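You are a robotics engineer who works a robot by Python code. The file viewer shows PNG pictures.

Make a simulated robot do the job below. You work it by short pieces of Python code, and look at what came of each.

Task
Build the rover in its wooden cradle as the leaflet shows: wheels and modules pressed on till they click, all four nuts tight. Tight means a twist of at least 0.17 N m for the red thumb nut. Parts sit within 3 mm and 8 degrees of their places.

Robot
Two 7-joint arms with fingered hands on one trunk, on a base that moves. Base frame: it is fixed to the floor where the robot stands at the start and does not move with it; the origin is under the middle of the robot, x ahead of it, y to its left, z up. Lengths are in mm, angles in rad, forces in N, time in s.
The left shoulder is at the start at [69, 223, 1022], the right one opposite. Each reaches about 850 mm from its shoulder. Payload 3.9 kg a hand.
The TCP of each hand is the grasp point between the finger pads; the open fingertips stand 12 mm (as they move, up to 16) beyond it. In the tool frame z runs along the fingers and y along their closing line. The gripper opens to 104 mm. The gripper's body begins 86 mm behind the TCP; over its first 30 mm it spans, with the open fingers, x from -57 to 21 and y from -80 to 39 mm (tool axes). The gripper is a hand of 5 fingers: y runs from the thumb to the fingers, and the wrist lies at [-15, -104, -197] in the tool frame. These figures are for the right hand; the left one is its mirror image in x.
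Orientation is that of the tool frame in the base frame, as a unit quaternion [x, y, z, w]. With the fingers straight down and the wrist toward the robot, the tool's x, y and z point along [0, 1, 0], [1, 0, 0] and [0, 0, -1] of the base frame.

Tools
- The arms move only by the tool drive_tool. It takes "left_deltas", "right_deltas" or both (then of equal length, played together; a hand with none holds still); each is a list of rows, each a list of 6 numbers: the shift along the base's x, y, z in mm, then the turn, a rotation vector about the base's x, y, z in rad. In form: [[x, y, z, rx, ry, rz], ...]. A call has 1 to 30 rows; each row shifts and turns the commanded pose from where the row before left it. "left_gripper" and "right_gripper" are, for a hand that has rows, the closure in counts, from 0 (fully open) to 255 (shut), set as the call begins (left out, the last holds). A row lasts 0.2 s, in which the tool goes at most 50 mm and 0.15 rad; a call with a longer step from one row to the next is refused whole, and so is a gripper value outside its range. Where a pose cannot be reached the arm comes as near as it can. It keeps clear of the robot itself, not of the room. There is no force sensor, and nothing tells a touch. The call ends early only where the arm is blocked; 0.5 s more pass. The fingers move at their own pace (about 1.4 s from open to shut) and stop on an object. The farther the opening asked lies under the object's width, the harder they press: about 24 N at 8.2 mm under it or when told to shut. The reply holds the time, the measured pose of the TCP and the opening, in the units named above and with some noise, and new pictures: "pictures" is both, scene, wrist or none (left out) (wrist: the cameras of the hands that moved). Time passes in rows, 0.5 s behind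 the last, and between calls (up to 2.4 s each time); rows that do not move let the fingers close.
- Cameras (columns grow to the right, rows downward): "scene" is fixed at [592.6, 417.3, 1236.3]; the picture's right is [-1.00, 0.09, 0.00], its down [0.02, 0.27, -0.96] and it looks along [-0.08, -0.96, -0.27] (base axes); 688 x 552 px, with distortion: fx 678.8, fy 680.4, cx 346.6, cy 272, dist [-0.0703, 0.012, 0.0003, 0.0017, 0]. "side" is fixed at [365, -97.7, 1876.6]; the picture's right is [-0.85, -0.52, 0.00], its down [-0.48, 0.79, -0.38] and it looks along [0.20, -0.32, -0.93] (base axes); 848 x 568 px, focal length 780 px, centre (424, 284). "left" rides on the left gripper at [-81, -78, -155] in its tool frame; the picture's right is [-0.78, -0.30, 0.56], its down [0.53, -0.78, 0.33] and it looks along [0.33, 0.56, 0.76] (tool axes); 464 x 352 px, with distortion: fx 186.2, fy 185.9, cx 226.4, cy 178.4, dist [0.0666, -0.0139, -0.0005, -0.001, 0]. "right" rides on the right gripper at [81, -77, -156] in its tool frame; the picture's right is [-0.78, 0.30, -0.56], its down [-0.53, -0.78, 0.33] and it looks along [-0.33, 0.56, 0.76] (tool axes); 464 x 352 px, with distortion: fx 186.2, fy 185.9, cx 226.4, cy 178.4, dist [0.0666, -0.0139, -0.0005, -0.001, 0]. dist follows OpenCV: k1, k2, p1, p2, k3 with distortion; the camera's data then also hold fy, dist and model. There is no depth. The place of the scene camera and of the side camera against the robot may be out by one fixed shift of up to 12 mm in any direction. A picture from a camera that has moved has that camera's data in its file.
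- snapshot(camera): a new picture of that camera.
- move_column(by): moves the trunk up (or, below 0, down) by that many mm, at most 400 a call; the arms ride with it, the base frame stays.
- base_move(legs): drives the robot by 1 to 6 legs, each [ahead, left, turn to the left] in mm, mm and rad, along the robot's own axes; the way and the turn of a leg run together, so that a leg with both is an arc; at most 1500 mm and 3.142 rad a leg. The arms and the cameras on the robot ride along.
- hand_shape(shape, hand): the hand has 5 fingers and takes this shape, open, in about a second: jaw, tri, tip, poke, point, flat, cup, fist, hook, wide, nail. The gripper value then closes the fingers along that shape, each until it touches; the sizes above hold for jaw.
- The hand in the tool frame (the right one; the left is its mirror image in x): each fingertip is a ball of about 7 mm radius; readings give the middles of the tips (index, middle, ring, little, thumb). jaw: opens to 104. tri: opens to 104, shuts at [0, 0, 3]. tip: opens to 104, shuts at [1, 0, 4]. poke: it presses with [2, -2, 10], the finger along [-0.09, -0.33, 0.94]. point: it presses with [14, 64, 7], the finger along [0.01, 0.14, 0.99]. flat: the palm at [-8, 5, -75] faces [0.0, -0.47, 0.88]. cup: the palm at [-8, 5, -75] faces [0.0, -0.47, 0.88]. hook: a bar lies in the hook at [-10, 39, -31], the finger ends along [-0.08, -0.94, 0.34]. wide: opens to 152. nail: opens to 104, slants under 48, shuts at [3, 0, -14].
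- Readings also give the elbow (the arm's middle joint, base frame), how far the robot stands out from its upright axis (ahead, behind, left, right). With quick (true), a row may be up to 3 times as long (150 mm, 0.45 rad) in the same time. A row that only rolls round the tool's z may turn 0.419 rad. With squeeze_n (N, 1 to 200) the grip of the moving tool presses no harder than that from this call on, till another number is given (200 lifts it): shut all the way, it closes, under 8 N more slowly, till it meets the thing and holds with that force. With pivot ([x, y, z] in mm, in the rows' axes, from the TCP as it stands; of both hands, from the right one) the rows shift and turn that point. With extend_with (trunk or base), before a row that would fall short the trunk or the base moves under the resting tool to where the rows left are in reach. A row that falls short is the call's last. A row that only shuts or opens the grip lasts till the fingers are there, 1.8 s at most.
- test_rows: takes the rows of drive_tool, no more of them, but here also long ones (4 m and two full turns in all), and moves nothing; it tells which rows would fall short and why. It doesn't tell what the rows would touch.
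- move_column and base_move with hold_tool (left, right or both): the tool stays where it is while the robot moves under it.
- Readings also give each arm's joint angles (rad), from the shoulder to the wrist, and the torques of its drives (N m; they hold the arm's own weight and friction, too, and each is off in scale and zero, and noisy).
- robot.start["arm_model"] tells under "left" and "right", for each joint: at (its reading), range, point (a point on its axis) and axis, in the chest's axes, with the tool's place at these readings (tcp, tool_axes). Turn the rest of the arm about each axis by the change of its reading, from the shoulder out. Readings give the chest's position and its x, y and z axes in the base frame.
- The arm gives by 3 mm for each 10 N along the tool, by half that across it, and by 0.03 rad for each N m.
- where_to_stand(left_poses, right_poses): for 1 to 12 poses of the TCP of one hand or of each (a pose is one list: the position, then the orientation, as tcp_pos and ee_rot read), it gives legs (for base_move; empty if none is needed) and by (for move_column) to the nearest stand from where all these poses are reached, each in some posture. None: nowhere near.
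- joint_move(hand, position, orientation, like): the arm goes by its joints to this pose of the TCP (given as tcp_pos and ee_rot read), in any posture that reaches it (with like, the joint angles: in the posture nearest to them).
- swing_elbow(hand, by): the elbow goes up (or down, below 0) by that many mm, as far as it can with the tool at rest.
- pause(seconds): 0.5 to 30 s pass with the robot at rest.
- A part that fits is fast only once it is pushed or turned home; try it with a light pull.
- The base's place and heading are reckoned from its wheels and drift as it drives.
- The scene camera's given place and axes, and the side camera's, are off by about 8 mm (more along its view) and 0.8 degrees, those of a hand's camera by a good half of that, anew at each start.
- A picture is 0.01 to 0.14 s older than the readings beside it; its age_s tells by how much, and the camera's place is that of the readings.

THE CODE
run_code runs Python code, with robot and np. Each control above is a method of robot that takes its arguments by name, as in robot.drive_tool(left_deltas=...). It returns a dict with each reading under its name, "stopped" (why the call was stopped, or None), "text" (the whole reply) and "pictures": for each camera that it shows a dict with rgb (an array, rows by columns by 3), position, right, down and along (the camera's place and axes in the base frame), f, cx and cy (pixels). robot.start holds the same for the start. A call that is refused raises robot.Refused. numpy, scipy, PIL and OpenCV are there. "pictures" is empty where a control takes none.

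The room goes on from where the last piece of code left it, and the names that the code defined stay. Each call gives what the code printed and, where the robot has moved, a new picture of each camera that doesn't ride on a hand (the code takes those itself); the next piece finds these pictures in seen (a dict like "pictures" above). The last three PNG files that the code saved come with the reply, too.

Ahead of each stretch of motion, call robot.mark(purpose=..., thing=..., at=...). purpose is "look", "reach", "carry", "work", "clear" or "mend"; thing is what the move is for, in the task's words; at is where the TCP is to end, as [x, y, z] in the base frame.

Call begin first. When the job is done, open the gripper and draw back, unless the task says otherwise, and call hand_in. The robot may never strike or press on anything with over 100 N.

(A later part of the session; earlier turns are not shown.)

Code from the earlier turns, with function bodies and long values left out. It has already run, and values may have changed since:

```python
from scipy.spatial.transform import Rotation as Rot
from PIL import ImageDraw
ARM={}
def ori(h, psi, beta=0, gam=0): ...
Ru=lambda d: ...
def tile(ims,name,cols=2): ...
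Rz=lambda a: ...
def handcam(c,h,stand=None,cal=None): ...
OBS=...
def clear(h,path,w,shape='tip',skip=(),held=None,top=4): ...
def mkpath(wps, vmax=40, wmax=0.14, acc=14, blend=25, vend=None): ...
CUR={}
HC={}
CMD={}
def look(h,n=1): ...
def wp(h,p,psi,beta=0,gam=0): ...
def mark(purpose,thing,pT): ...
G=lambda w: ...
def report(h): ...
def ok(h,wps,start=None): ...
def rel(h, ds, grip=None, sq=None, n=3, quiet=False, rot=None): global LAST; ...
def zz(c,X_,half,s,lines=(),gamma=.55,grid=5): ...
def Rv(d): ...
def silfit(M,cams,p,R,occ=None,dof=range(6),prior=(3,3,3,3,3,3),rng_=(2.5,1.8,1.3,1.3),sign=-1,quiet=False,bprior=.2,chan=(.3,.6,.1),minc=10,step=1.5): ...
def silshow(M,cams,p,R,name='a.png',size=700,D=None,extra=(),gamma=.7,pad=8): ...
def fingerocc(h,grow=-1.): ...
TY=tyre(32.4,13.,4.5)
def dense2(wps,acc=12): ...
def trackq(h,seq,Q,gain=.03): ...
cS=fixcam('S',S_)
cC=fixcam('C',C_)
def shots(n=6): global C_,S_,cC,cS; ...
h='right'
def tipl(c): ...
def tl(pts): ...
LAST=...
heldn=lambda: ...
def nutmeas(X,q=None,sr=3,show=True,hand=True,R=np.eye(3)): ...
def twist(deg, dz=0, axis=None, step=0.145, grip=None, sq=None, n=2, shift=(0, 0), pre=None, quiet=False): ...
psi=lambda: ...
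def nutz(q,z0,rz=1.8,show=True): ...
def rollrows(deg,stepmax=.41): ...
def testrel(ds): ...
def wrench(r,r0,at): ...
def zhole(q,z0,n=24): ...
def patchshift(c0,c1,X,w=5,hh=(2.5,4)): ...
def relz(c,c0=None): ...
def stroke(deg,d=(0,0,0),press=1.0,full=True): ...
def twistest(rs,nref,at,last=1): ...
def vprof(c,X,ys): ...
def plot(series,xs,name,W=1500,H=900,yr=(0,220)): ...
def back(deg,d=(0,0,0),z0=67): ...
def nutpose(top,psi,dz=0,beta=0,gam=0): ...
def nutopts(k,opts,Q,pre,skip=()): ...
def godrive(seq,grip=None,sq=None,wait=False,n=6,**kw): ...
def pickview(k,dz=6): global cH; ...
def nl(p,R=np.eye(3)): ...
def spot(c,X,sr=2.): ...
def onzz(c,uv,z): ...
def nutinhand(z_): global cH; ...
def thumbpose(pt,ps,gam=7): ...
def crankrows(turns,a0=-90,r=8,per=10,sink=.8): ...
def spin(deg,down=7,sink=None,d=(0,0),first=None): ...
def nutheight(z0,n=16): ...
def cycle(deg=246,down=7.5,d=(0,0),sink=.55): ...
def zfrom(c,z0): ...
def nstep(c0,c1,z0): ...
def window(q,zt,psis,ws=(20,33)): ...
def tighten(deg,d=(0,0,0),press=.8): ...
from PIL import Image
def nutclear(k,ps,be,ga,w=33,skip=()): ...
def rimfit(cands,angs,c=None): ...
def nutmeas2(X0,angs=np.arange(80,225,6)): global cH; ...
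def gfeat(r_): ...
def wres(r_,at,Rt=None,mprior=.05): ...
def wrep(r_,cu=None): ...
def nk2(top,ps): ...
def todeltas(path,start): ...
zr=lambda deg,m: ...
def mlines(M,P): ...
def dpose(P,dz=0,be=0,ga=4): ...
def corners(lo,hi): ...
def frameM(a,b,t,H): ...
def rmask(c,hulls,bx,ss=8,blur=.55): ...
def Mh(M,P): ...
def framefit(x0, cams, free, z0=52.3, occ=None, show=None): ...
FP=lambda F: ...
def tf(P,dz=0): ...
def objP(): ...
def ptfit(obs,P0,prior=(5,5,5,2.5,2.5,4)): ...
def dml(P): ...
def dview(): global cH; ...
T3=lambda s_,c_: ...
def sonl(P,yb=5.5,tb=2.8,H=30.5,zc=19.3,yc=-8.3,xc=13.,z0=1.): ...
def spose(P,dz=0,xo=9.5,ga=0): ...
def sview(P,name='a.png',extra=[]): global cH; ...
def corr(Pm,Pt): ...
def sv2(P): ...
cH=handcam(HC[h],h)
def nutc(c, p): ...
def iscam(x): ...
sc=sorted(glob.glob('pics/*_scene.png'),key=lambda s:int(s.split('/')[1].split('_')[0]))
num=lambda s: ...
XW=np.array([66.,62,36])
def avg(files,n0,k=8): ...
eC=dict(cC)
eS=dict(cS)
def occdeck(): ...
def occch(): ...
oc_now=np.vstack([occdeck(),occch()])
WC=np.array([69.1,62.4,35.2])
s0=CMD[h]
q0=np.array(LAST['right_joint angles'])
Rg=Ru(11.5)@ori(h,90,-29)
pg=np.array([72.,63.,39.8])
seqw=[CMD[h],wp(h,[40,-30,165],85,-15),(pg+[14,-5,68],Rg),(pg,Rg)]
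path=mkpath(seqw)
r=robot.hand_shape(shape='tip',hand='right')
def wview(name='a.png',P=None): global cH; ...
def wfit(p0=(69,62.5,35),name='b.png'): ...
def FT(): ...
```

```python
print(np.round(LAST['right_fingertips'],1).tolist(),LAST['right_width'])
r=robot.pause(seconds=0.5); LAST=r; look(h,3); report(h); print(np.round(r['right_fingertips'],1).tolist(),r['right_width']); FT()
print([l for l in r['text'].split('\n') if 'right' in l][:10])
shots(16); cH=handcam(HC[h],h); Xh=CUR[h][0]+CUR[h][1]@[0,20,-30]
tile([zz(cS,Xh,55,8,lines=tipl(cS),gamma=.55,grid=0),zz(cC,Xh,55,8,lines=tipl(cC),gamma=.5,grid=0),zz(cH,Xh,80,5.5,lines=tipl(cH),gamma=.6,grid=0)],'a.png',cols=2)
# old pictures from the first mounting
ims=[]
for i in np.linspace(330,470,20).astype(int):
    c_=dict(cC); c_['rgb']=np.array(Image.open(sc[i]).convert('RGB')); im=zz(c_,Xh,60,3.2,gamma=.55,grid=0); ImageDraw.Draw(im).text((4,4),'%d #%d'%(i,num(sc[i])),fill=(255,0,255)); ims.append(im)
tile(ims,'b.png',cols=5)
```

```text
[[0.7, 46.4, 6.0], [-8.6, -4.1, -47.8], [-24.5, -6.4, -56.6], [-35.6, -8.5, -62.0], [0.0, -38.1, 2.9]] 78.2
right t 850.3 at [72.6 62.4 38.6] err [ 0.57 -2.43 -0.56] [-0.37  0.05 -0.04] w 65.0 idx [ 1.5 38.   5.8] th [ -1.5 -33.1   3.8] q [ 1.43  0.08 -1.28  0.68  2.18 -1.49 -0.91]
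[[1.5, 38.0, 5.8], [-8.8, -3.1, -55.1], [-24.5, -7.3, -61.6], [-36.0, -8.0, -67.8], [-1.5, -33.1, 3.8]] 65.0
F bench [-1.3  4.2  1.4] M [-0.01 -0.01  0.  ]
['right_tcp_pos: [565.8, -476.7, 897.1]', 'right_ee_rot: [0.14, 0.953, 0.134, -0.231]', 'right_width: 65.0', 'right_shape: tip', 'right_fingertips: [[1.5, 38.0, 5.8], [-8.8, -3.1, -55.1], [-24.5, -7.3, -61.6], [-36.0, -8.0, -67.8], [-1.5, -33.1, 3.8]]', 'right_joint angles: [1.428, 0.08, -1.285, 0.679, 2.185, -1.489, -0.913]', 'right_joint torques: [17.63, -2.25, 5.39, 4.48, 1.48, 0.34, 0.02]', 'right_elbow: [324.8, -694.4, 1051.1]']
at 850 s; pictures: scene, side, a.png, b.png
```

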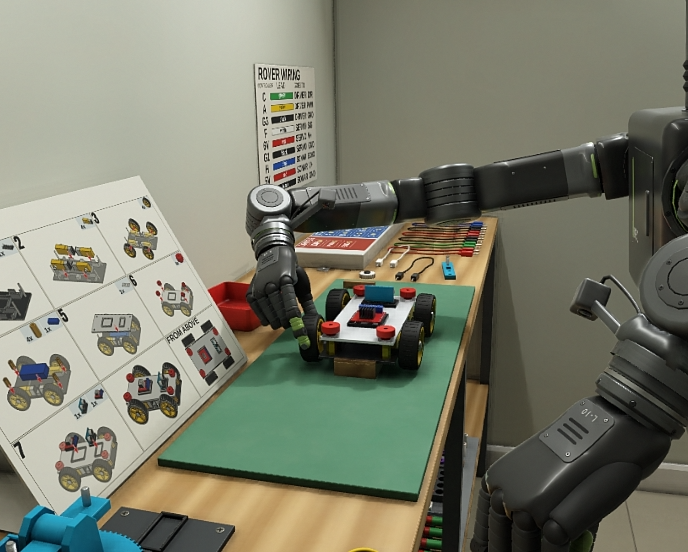

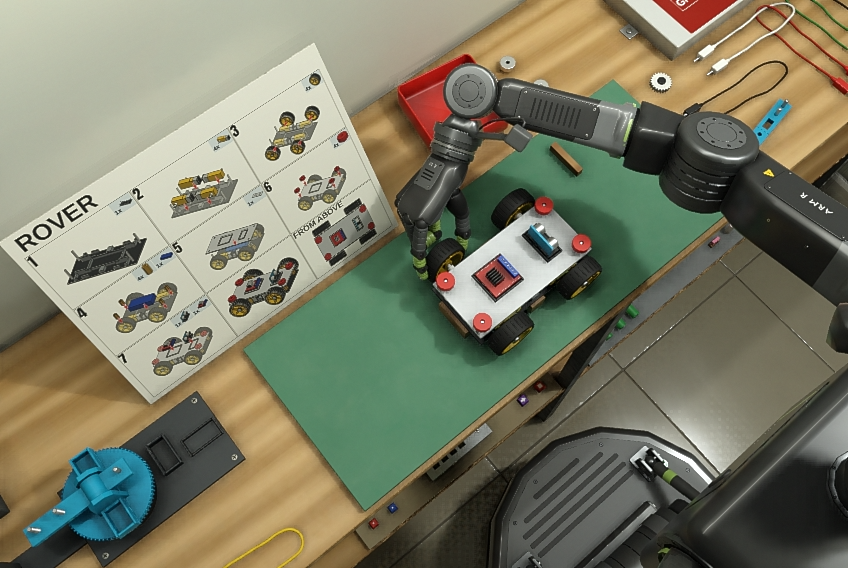

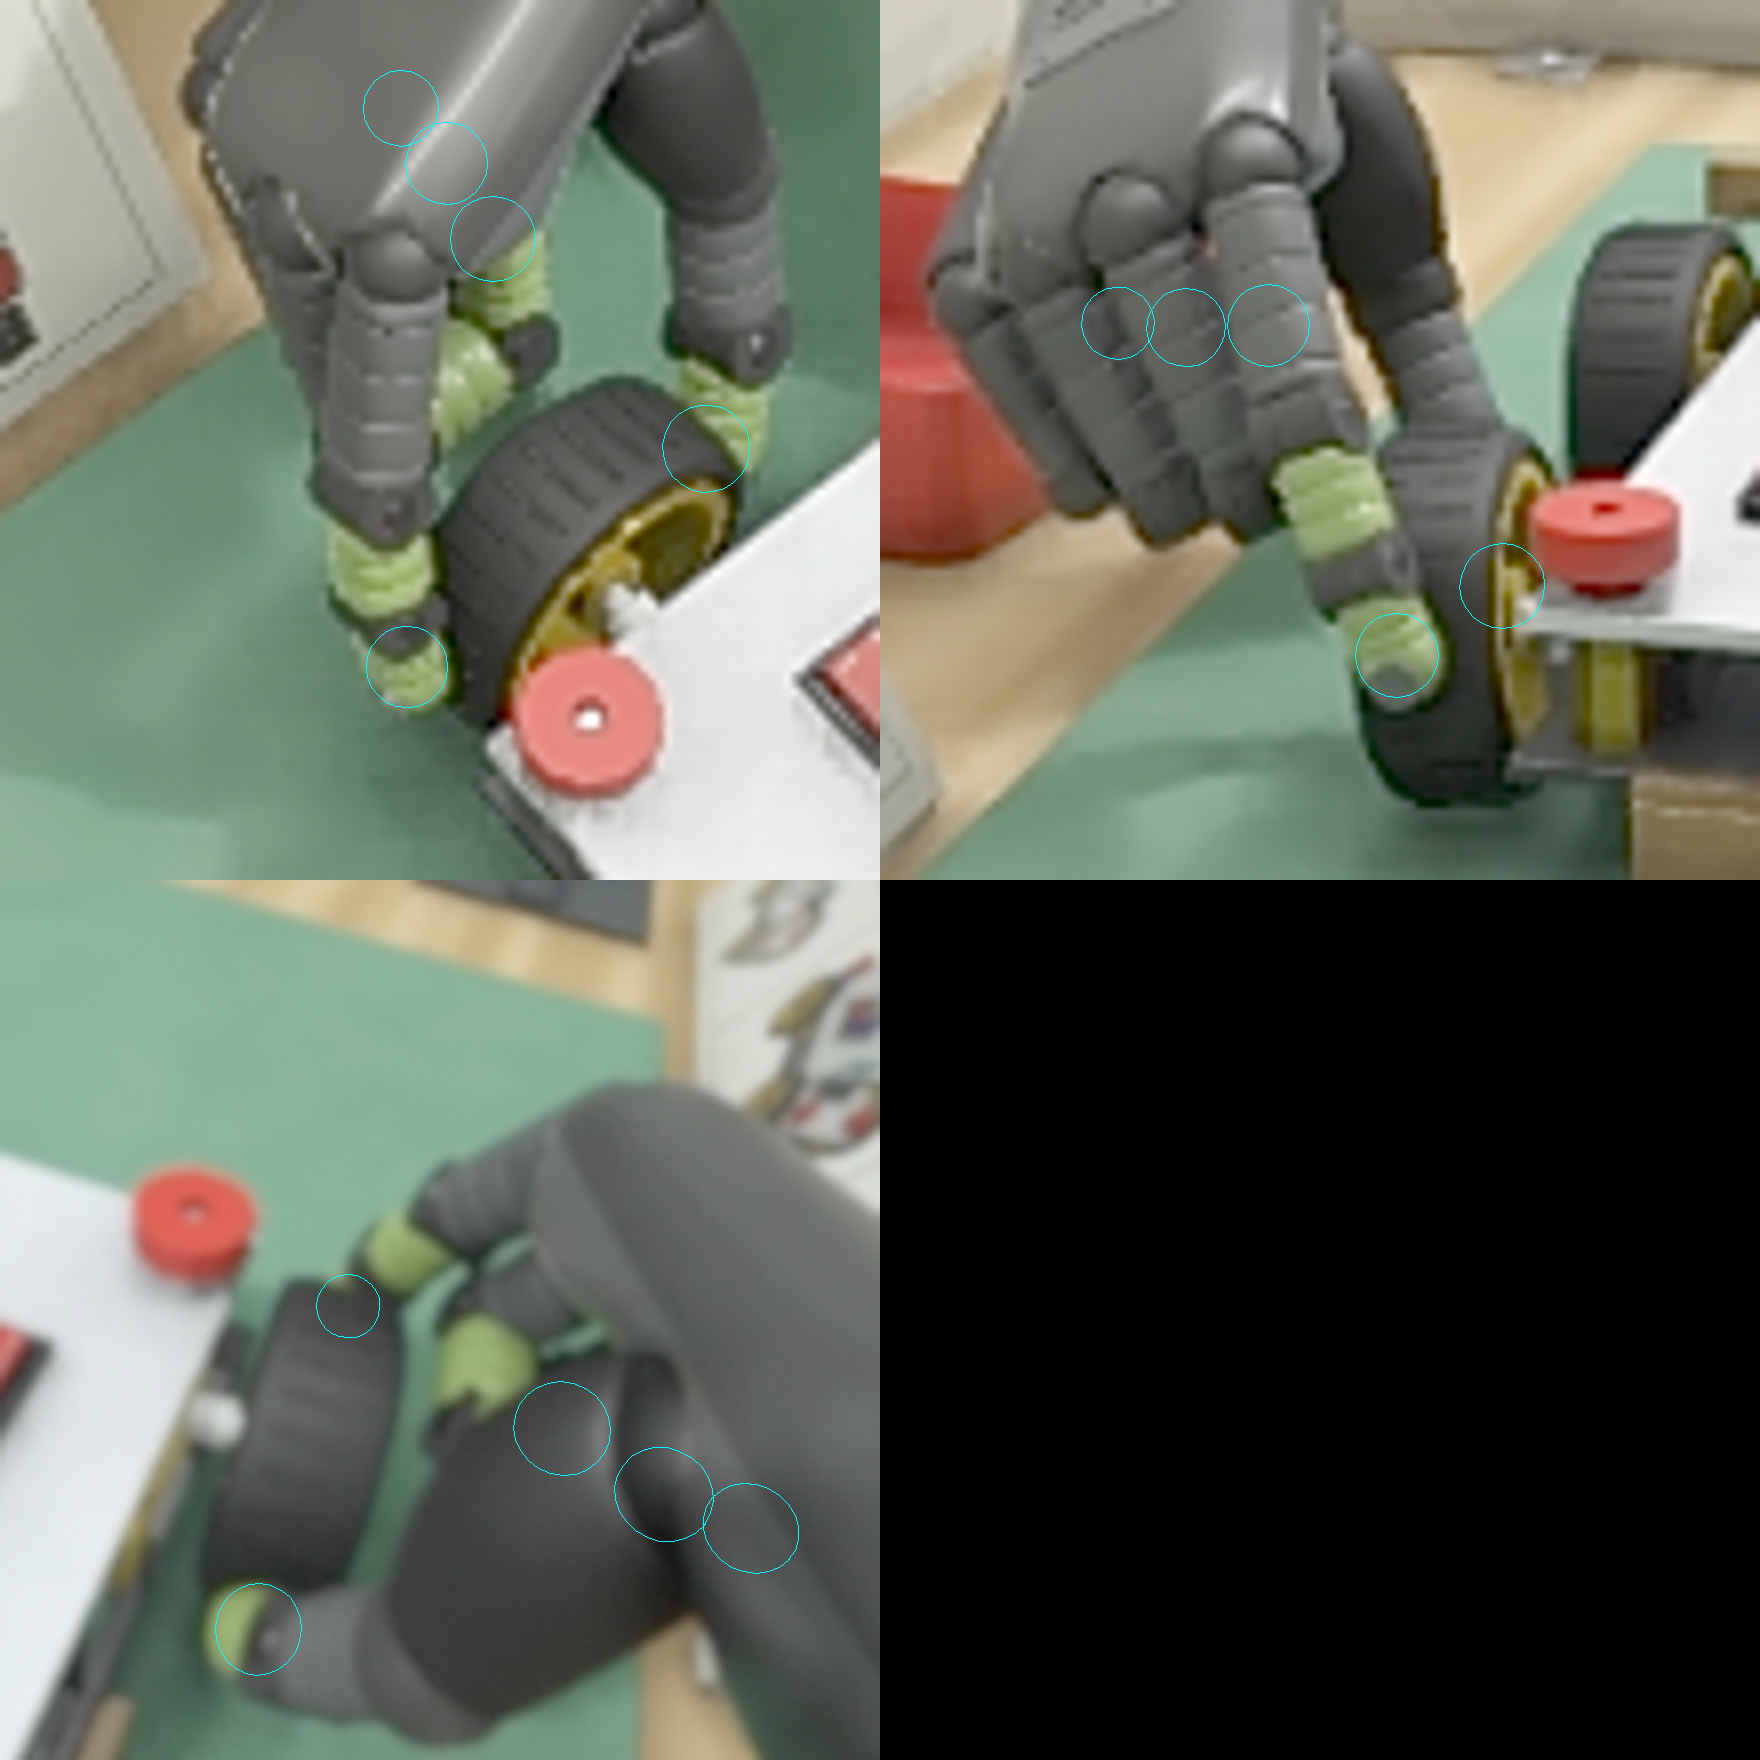

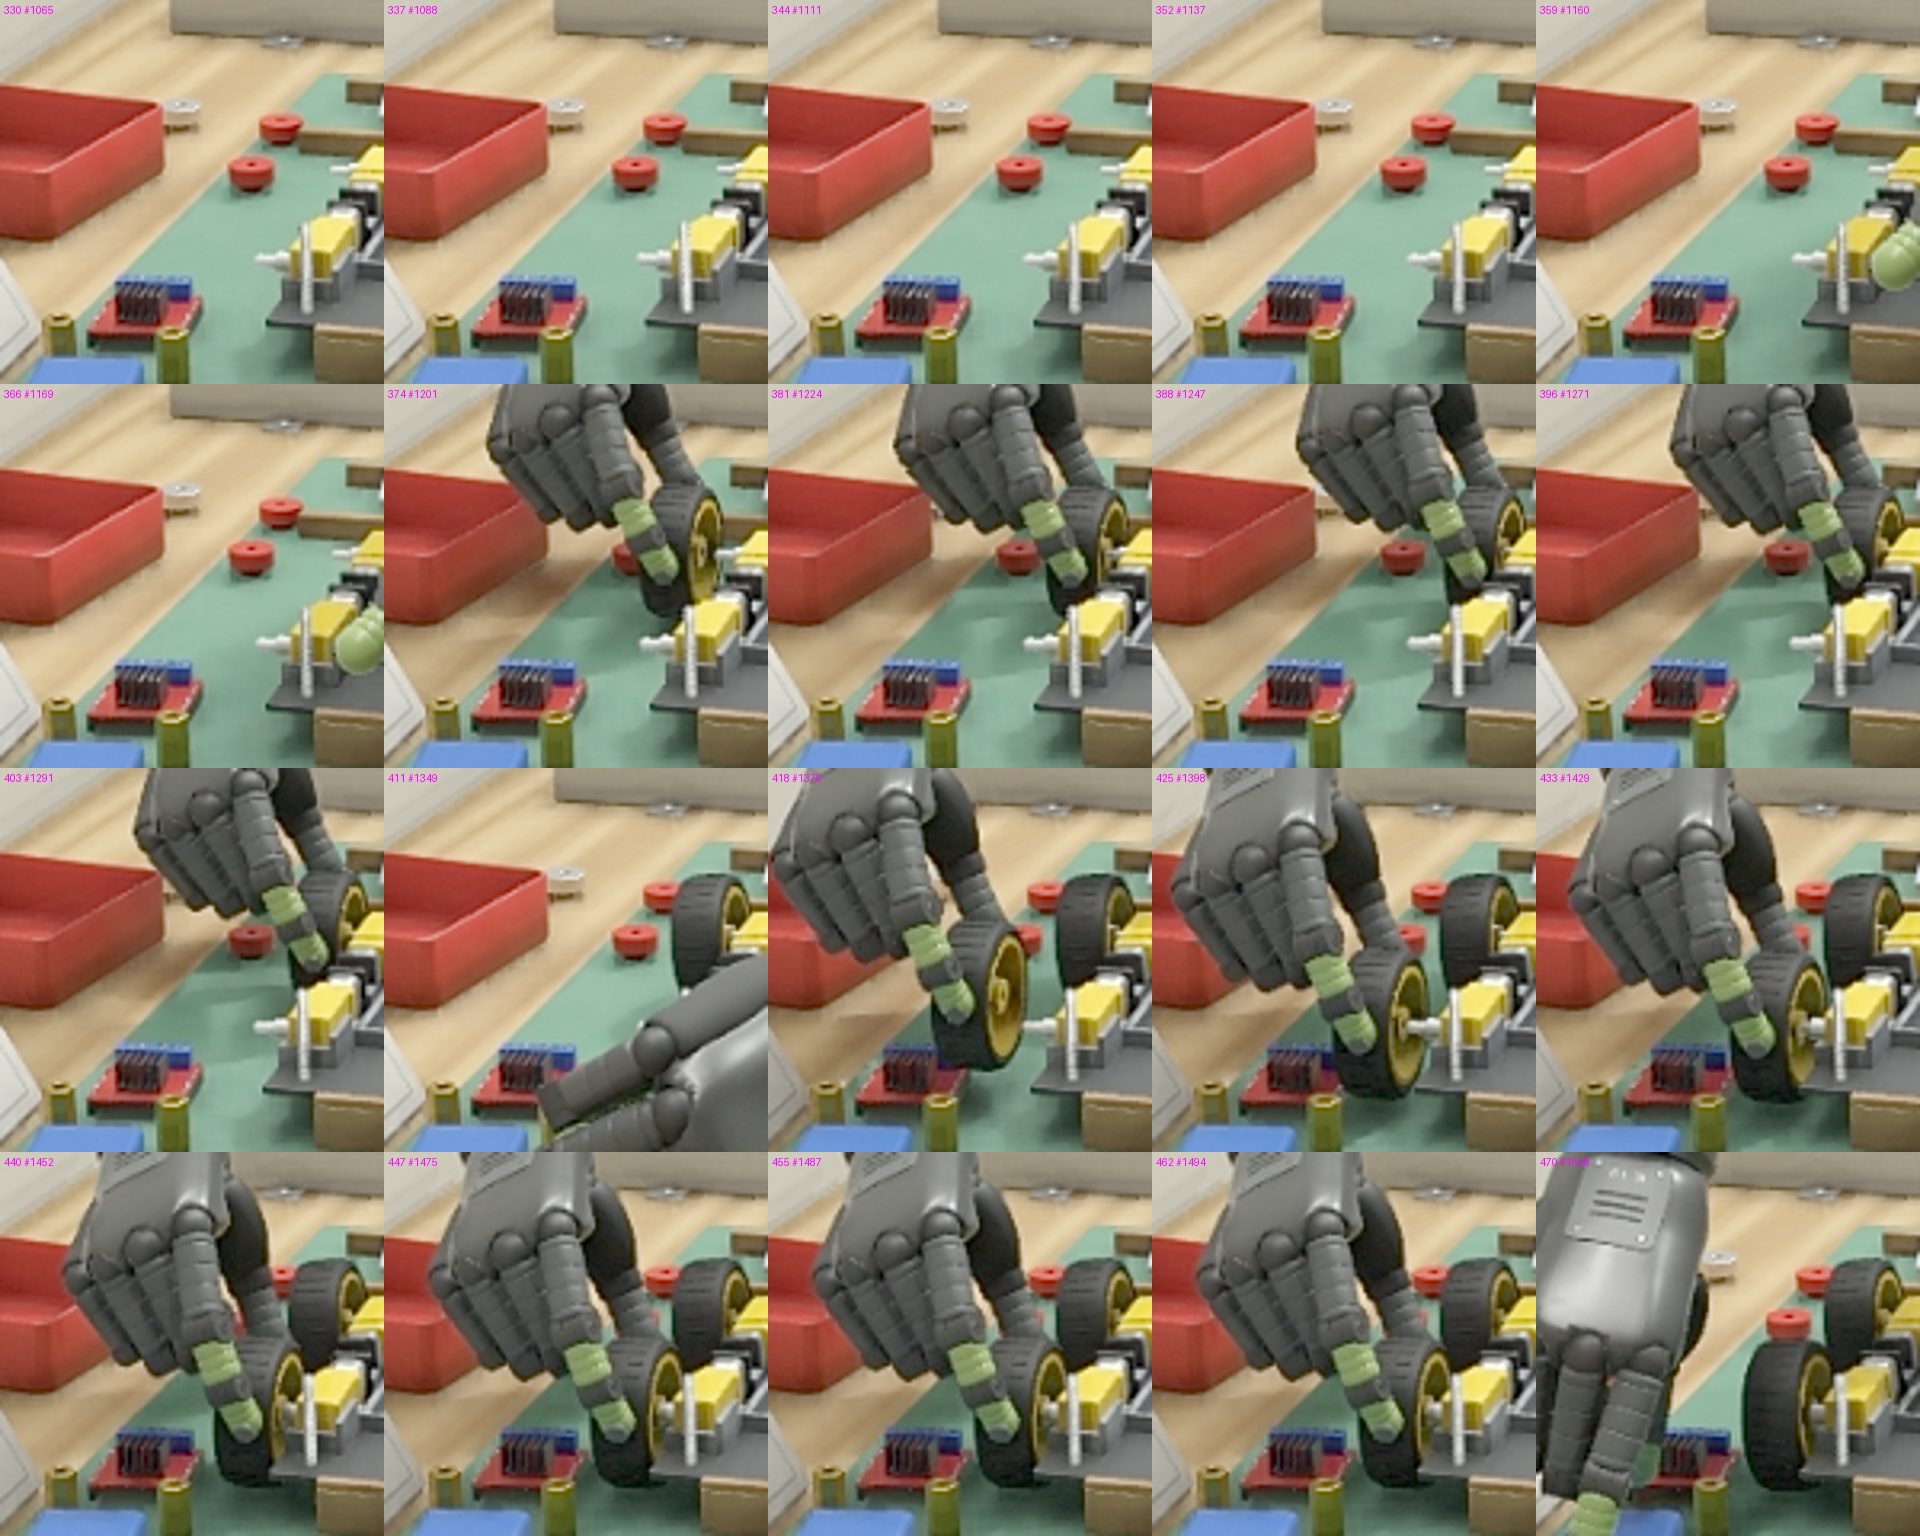

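```python
shots(24); cH=handcam(HC[h],h)
oc_=np.vstack([oc_now,fingerocc(h,0)])
R0_=Rz(7)@Rv(95) if Rz(7).shape==(3,3) else None
for cams_ in ([cS,cC],):
    a_=silfit(TY,cams_,np.array([68.3,64.5,35]),Rot.from_euler('z',7,degrees=True).as_matrix()@Rv(95),oc_,sign=0,prior=(5,5,5,8,8,8),quiet=True,rng_=(2.2,1.8,1.3,1.3,1.3))
    ax=a_[1][:,2]; print('wheel',a_[0].round(2),'yaw %.1f droop %.1f'%(np.degrees(np.arctan2(ax[1],ax[0])),np.degrees(-ax[2])),[len(d[0]) for d in silfit.D])
silshow(TY,[cS,cC,cH],*a_,name='a.png',D=silfit.D,pad=10,gamma=.55,size=850)
```

```text
wheel [68.48 64.62 35.5 ] yaw 5.4 droop 4.2 [34, 31]
at 850 s; pictures: a.png
```

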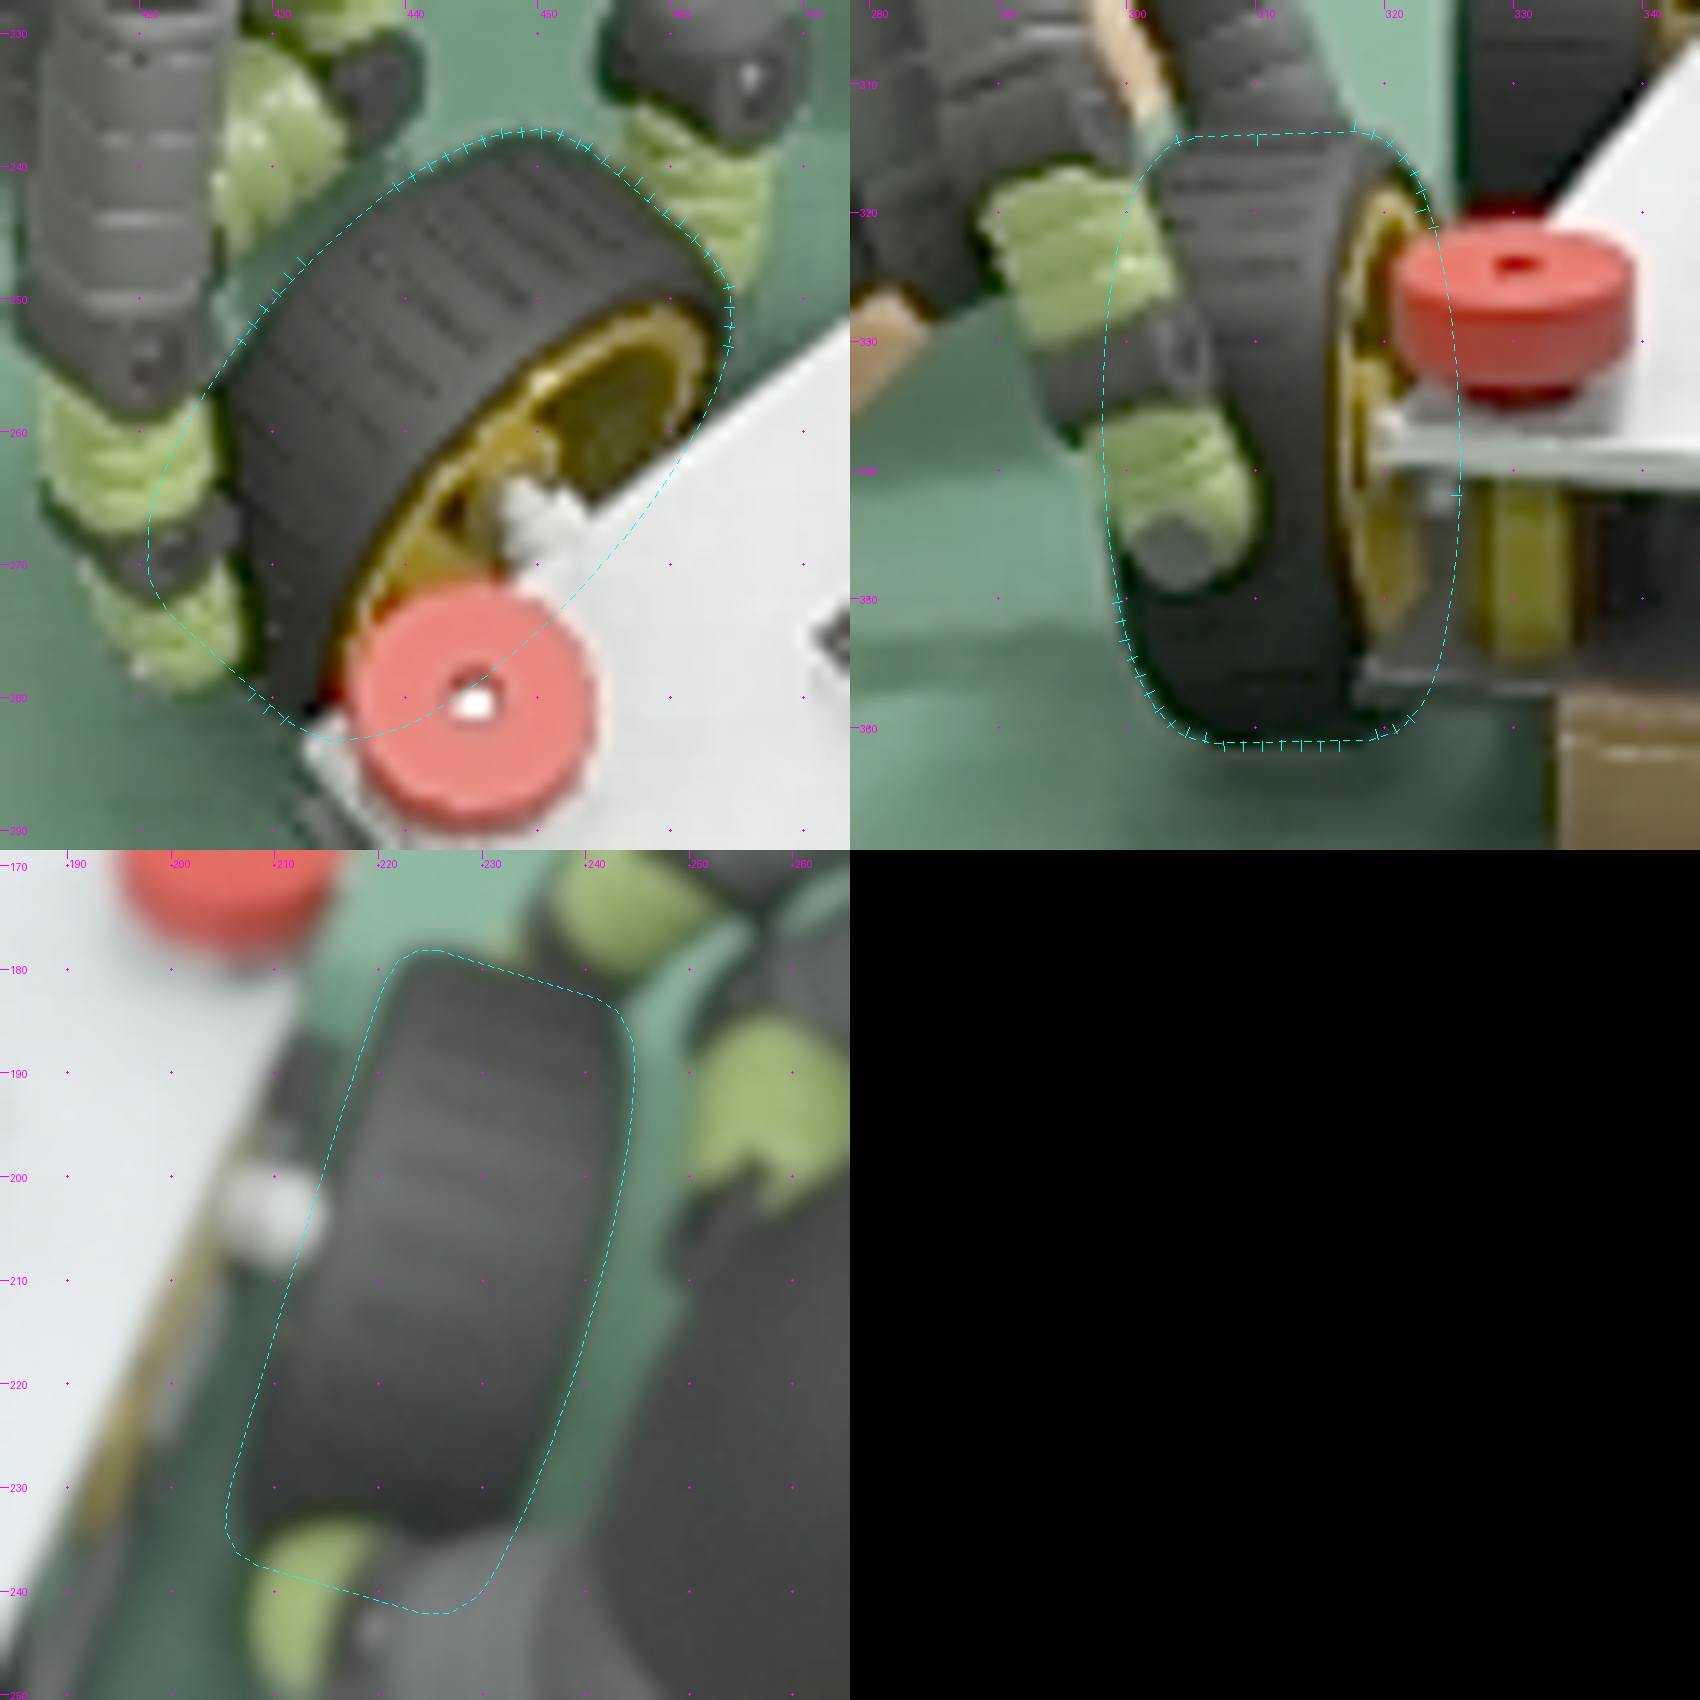

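```python
def wfit2(p0,yaw,dr):
    global cH
    shots(20); cH=handcam(HC[h],h); oc_=np.vstack([oc_now,fingerocc(h,0)])
    a_=silfit(TY,[cS,cC],np.array(p0,float),Rot.from_euler('z',yaw,degrees=True).as_matrix()@Rv(90+dr),oc_,sign=0,prior=(5,5,5,8,8,8),quiet=True,rng_=(2.2,1.8,1.3,1.3,1.3))
    ax=a_[1][:,2]; print('wheel',a_[0].round(2),'yaw %.1f droop %.1f'%(np.degrees(np.arctan2(ax[1],ax[0])),np.degrees(-ax[2])),[len(d[0]) for d in silfit.D])
    silshow(TY,[cS,cC,cH],*a_,name='a.png',D=silfit.D,pad=10,gamma=.55,size=750); return a_
mark('mend','wheel',CUR[h][0]+[0,-1.5,0])
rel(h,[(0,-1.4,0,0,-1.2,-2.2),(0,-1.3,-0.2,0,-1.2,-2.2)]); FT(); print(np.round(LAST['right_fingertips'],1).tolist())
a_=wfit2((68.5,63,35.5),1.5,2.5)
```

```text
right t 851.1 at [71.9 60.2 37.9] err [-0.08 -1.89 -1.14] [-0.34 -0.12  0.12] w 64.7 idx [ 0.3 39.2  6.1] th [  0.  -32.7   3. ] q [ 1.4   0.17 -1.28  0.86  2.15 -1.36 -0.83]
F bench [-0.7  2.7  1. ] M [-0.01 -0.01 -0.15]
[[0.3, 39.2, 6.1], [-8.6, -3.2, -58.8], [-24.9, -4.9, -65.0], [-37.1, -6.6, -69.6], [0.0, -32.7, 3.0]]
wheel [68.74 64.03 36.06] yaw 0.1 droop 3.1 [38, 32]
at 851 s; pictures: scene, side, a.png
```

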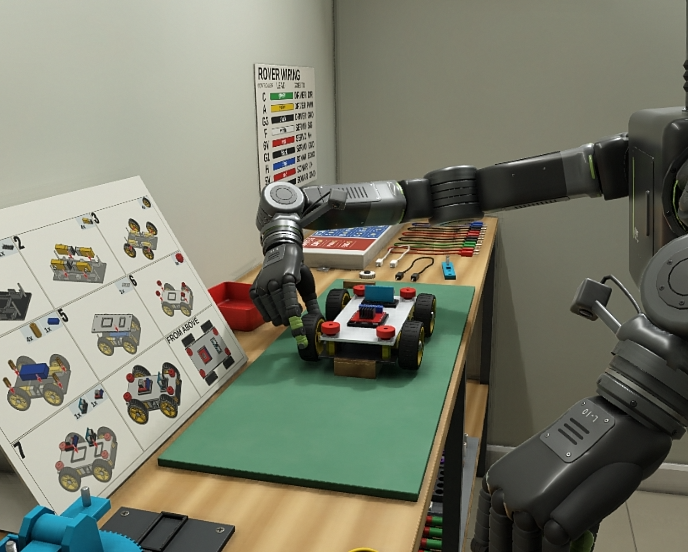

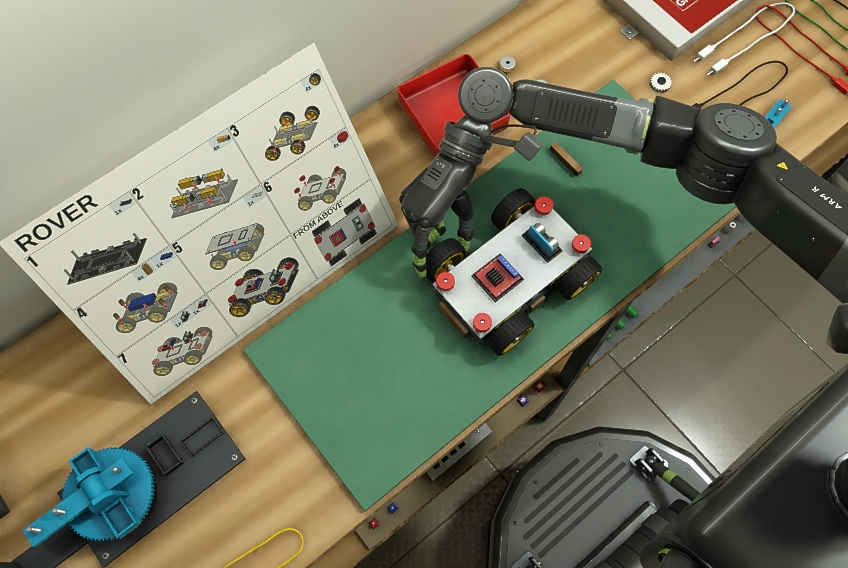

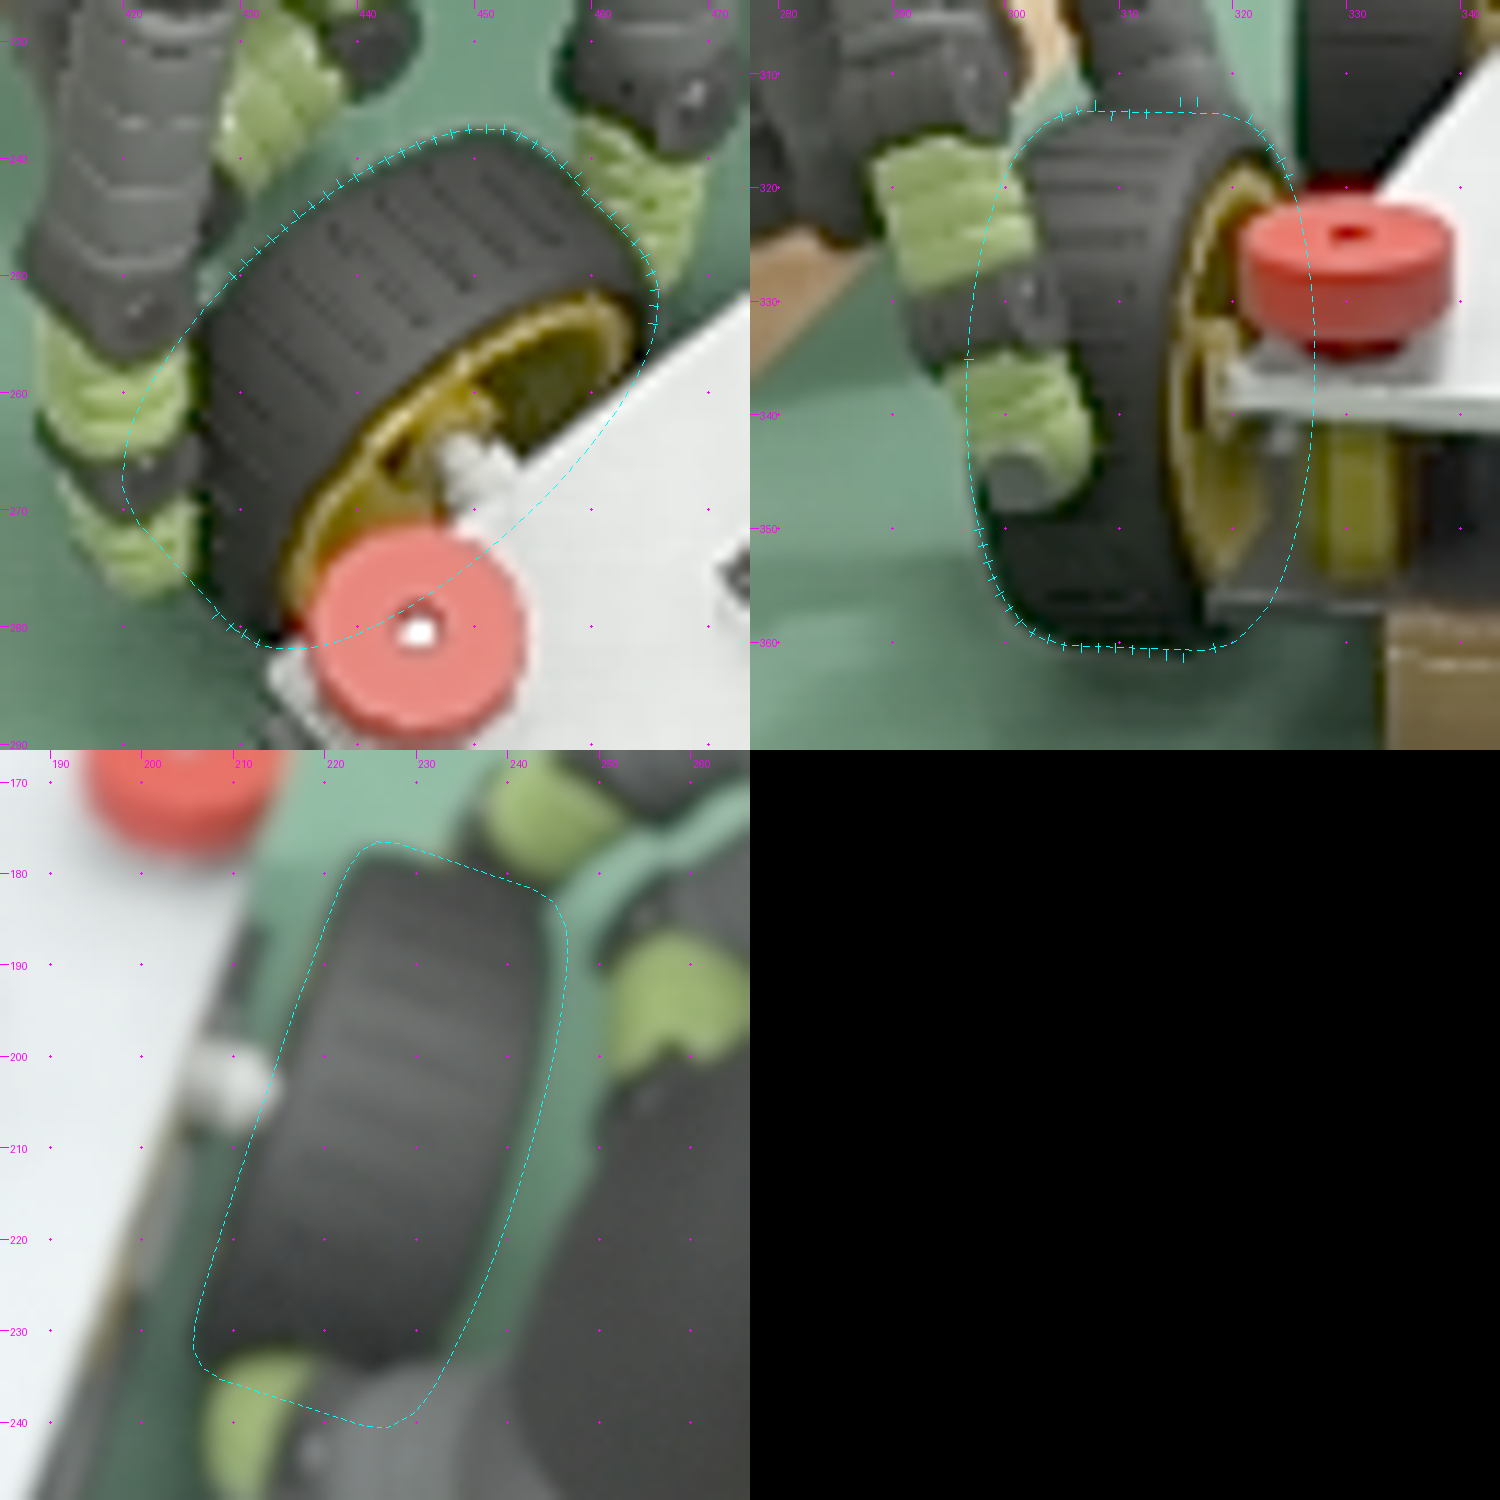

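```python
mark('mend','wheel',CUR[h][0]+[-8,-1,0])
rel(h,[(-1.5,-1.3,0,0,-0.6,0),(-3,-0.3,0),(-4,0,0),(-3.5,0,0),(-2.5,0,0),(0,0,0)]); FT(); print(np.round(LAST['right_fingertips'],1).tolist())
a_=wfit2((65,63,35.8),0,1.5)
tile([zz(eS,XW,36,12,gamma=.55,grid=0),zz(cS,XW,36,12,gamma=.55,grid=0),zz(eC,XW,36,12,gamma=.5,grid=0),zz(cC,XW,36,12,gamma=.5,grid=0)],'c.png')
```

```text
right t 852.6 at [63.8 58.9 40. ] err [ 6.28 -1.58  0.96] [-0.34 -0.38 -0.28] w 63.7 idx [-2.3 40.2  5.1] th [ -4.6 -32.2   2.1] q [ 1.39  0.23 -1.28  0.99  2.13 -1.31 -0.77]
F bench [-10.7   1.7   0.4] M [-0.03 -0.03 -0.08]
[[-2.3, 40.2, 5.1], [-8.6, -3.2, -58.8], [-24.9, -4.9, -65.0], [-37.1, -6.6, -69.6], [-4.6, -32.2, 2.1]]
wheel [63.59 63.22 36.7 ] yaw -0.4 droop 0.6 [29, 27]
at 853 s; pictures: scene, side, a.png, c.png
```

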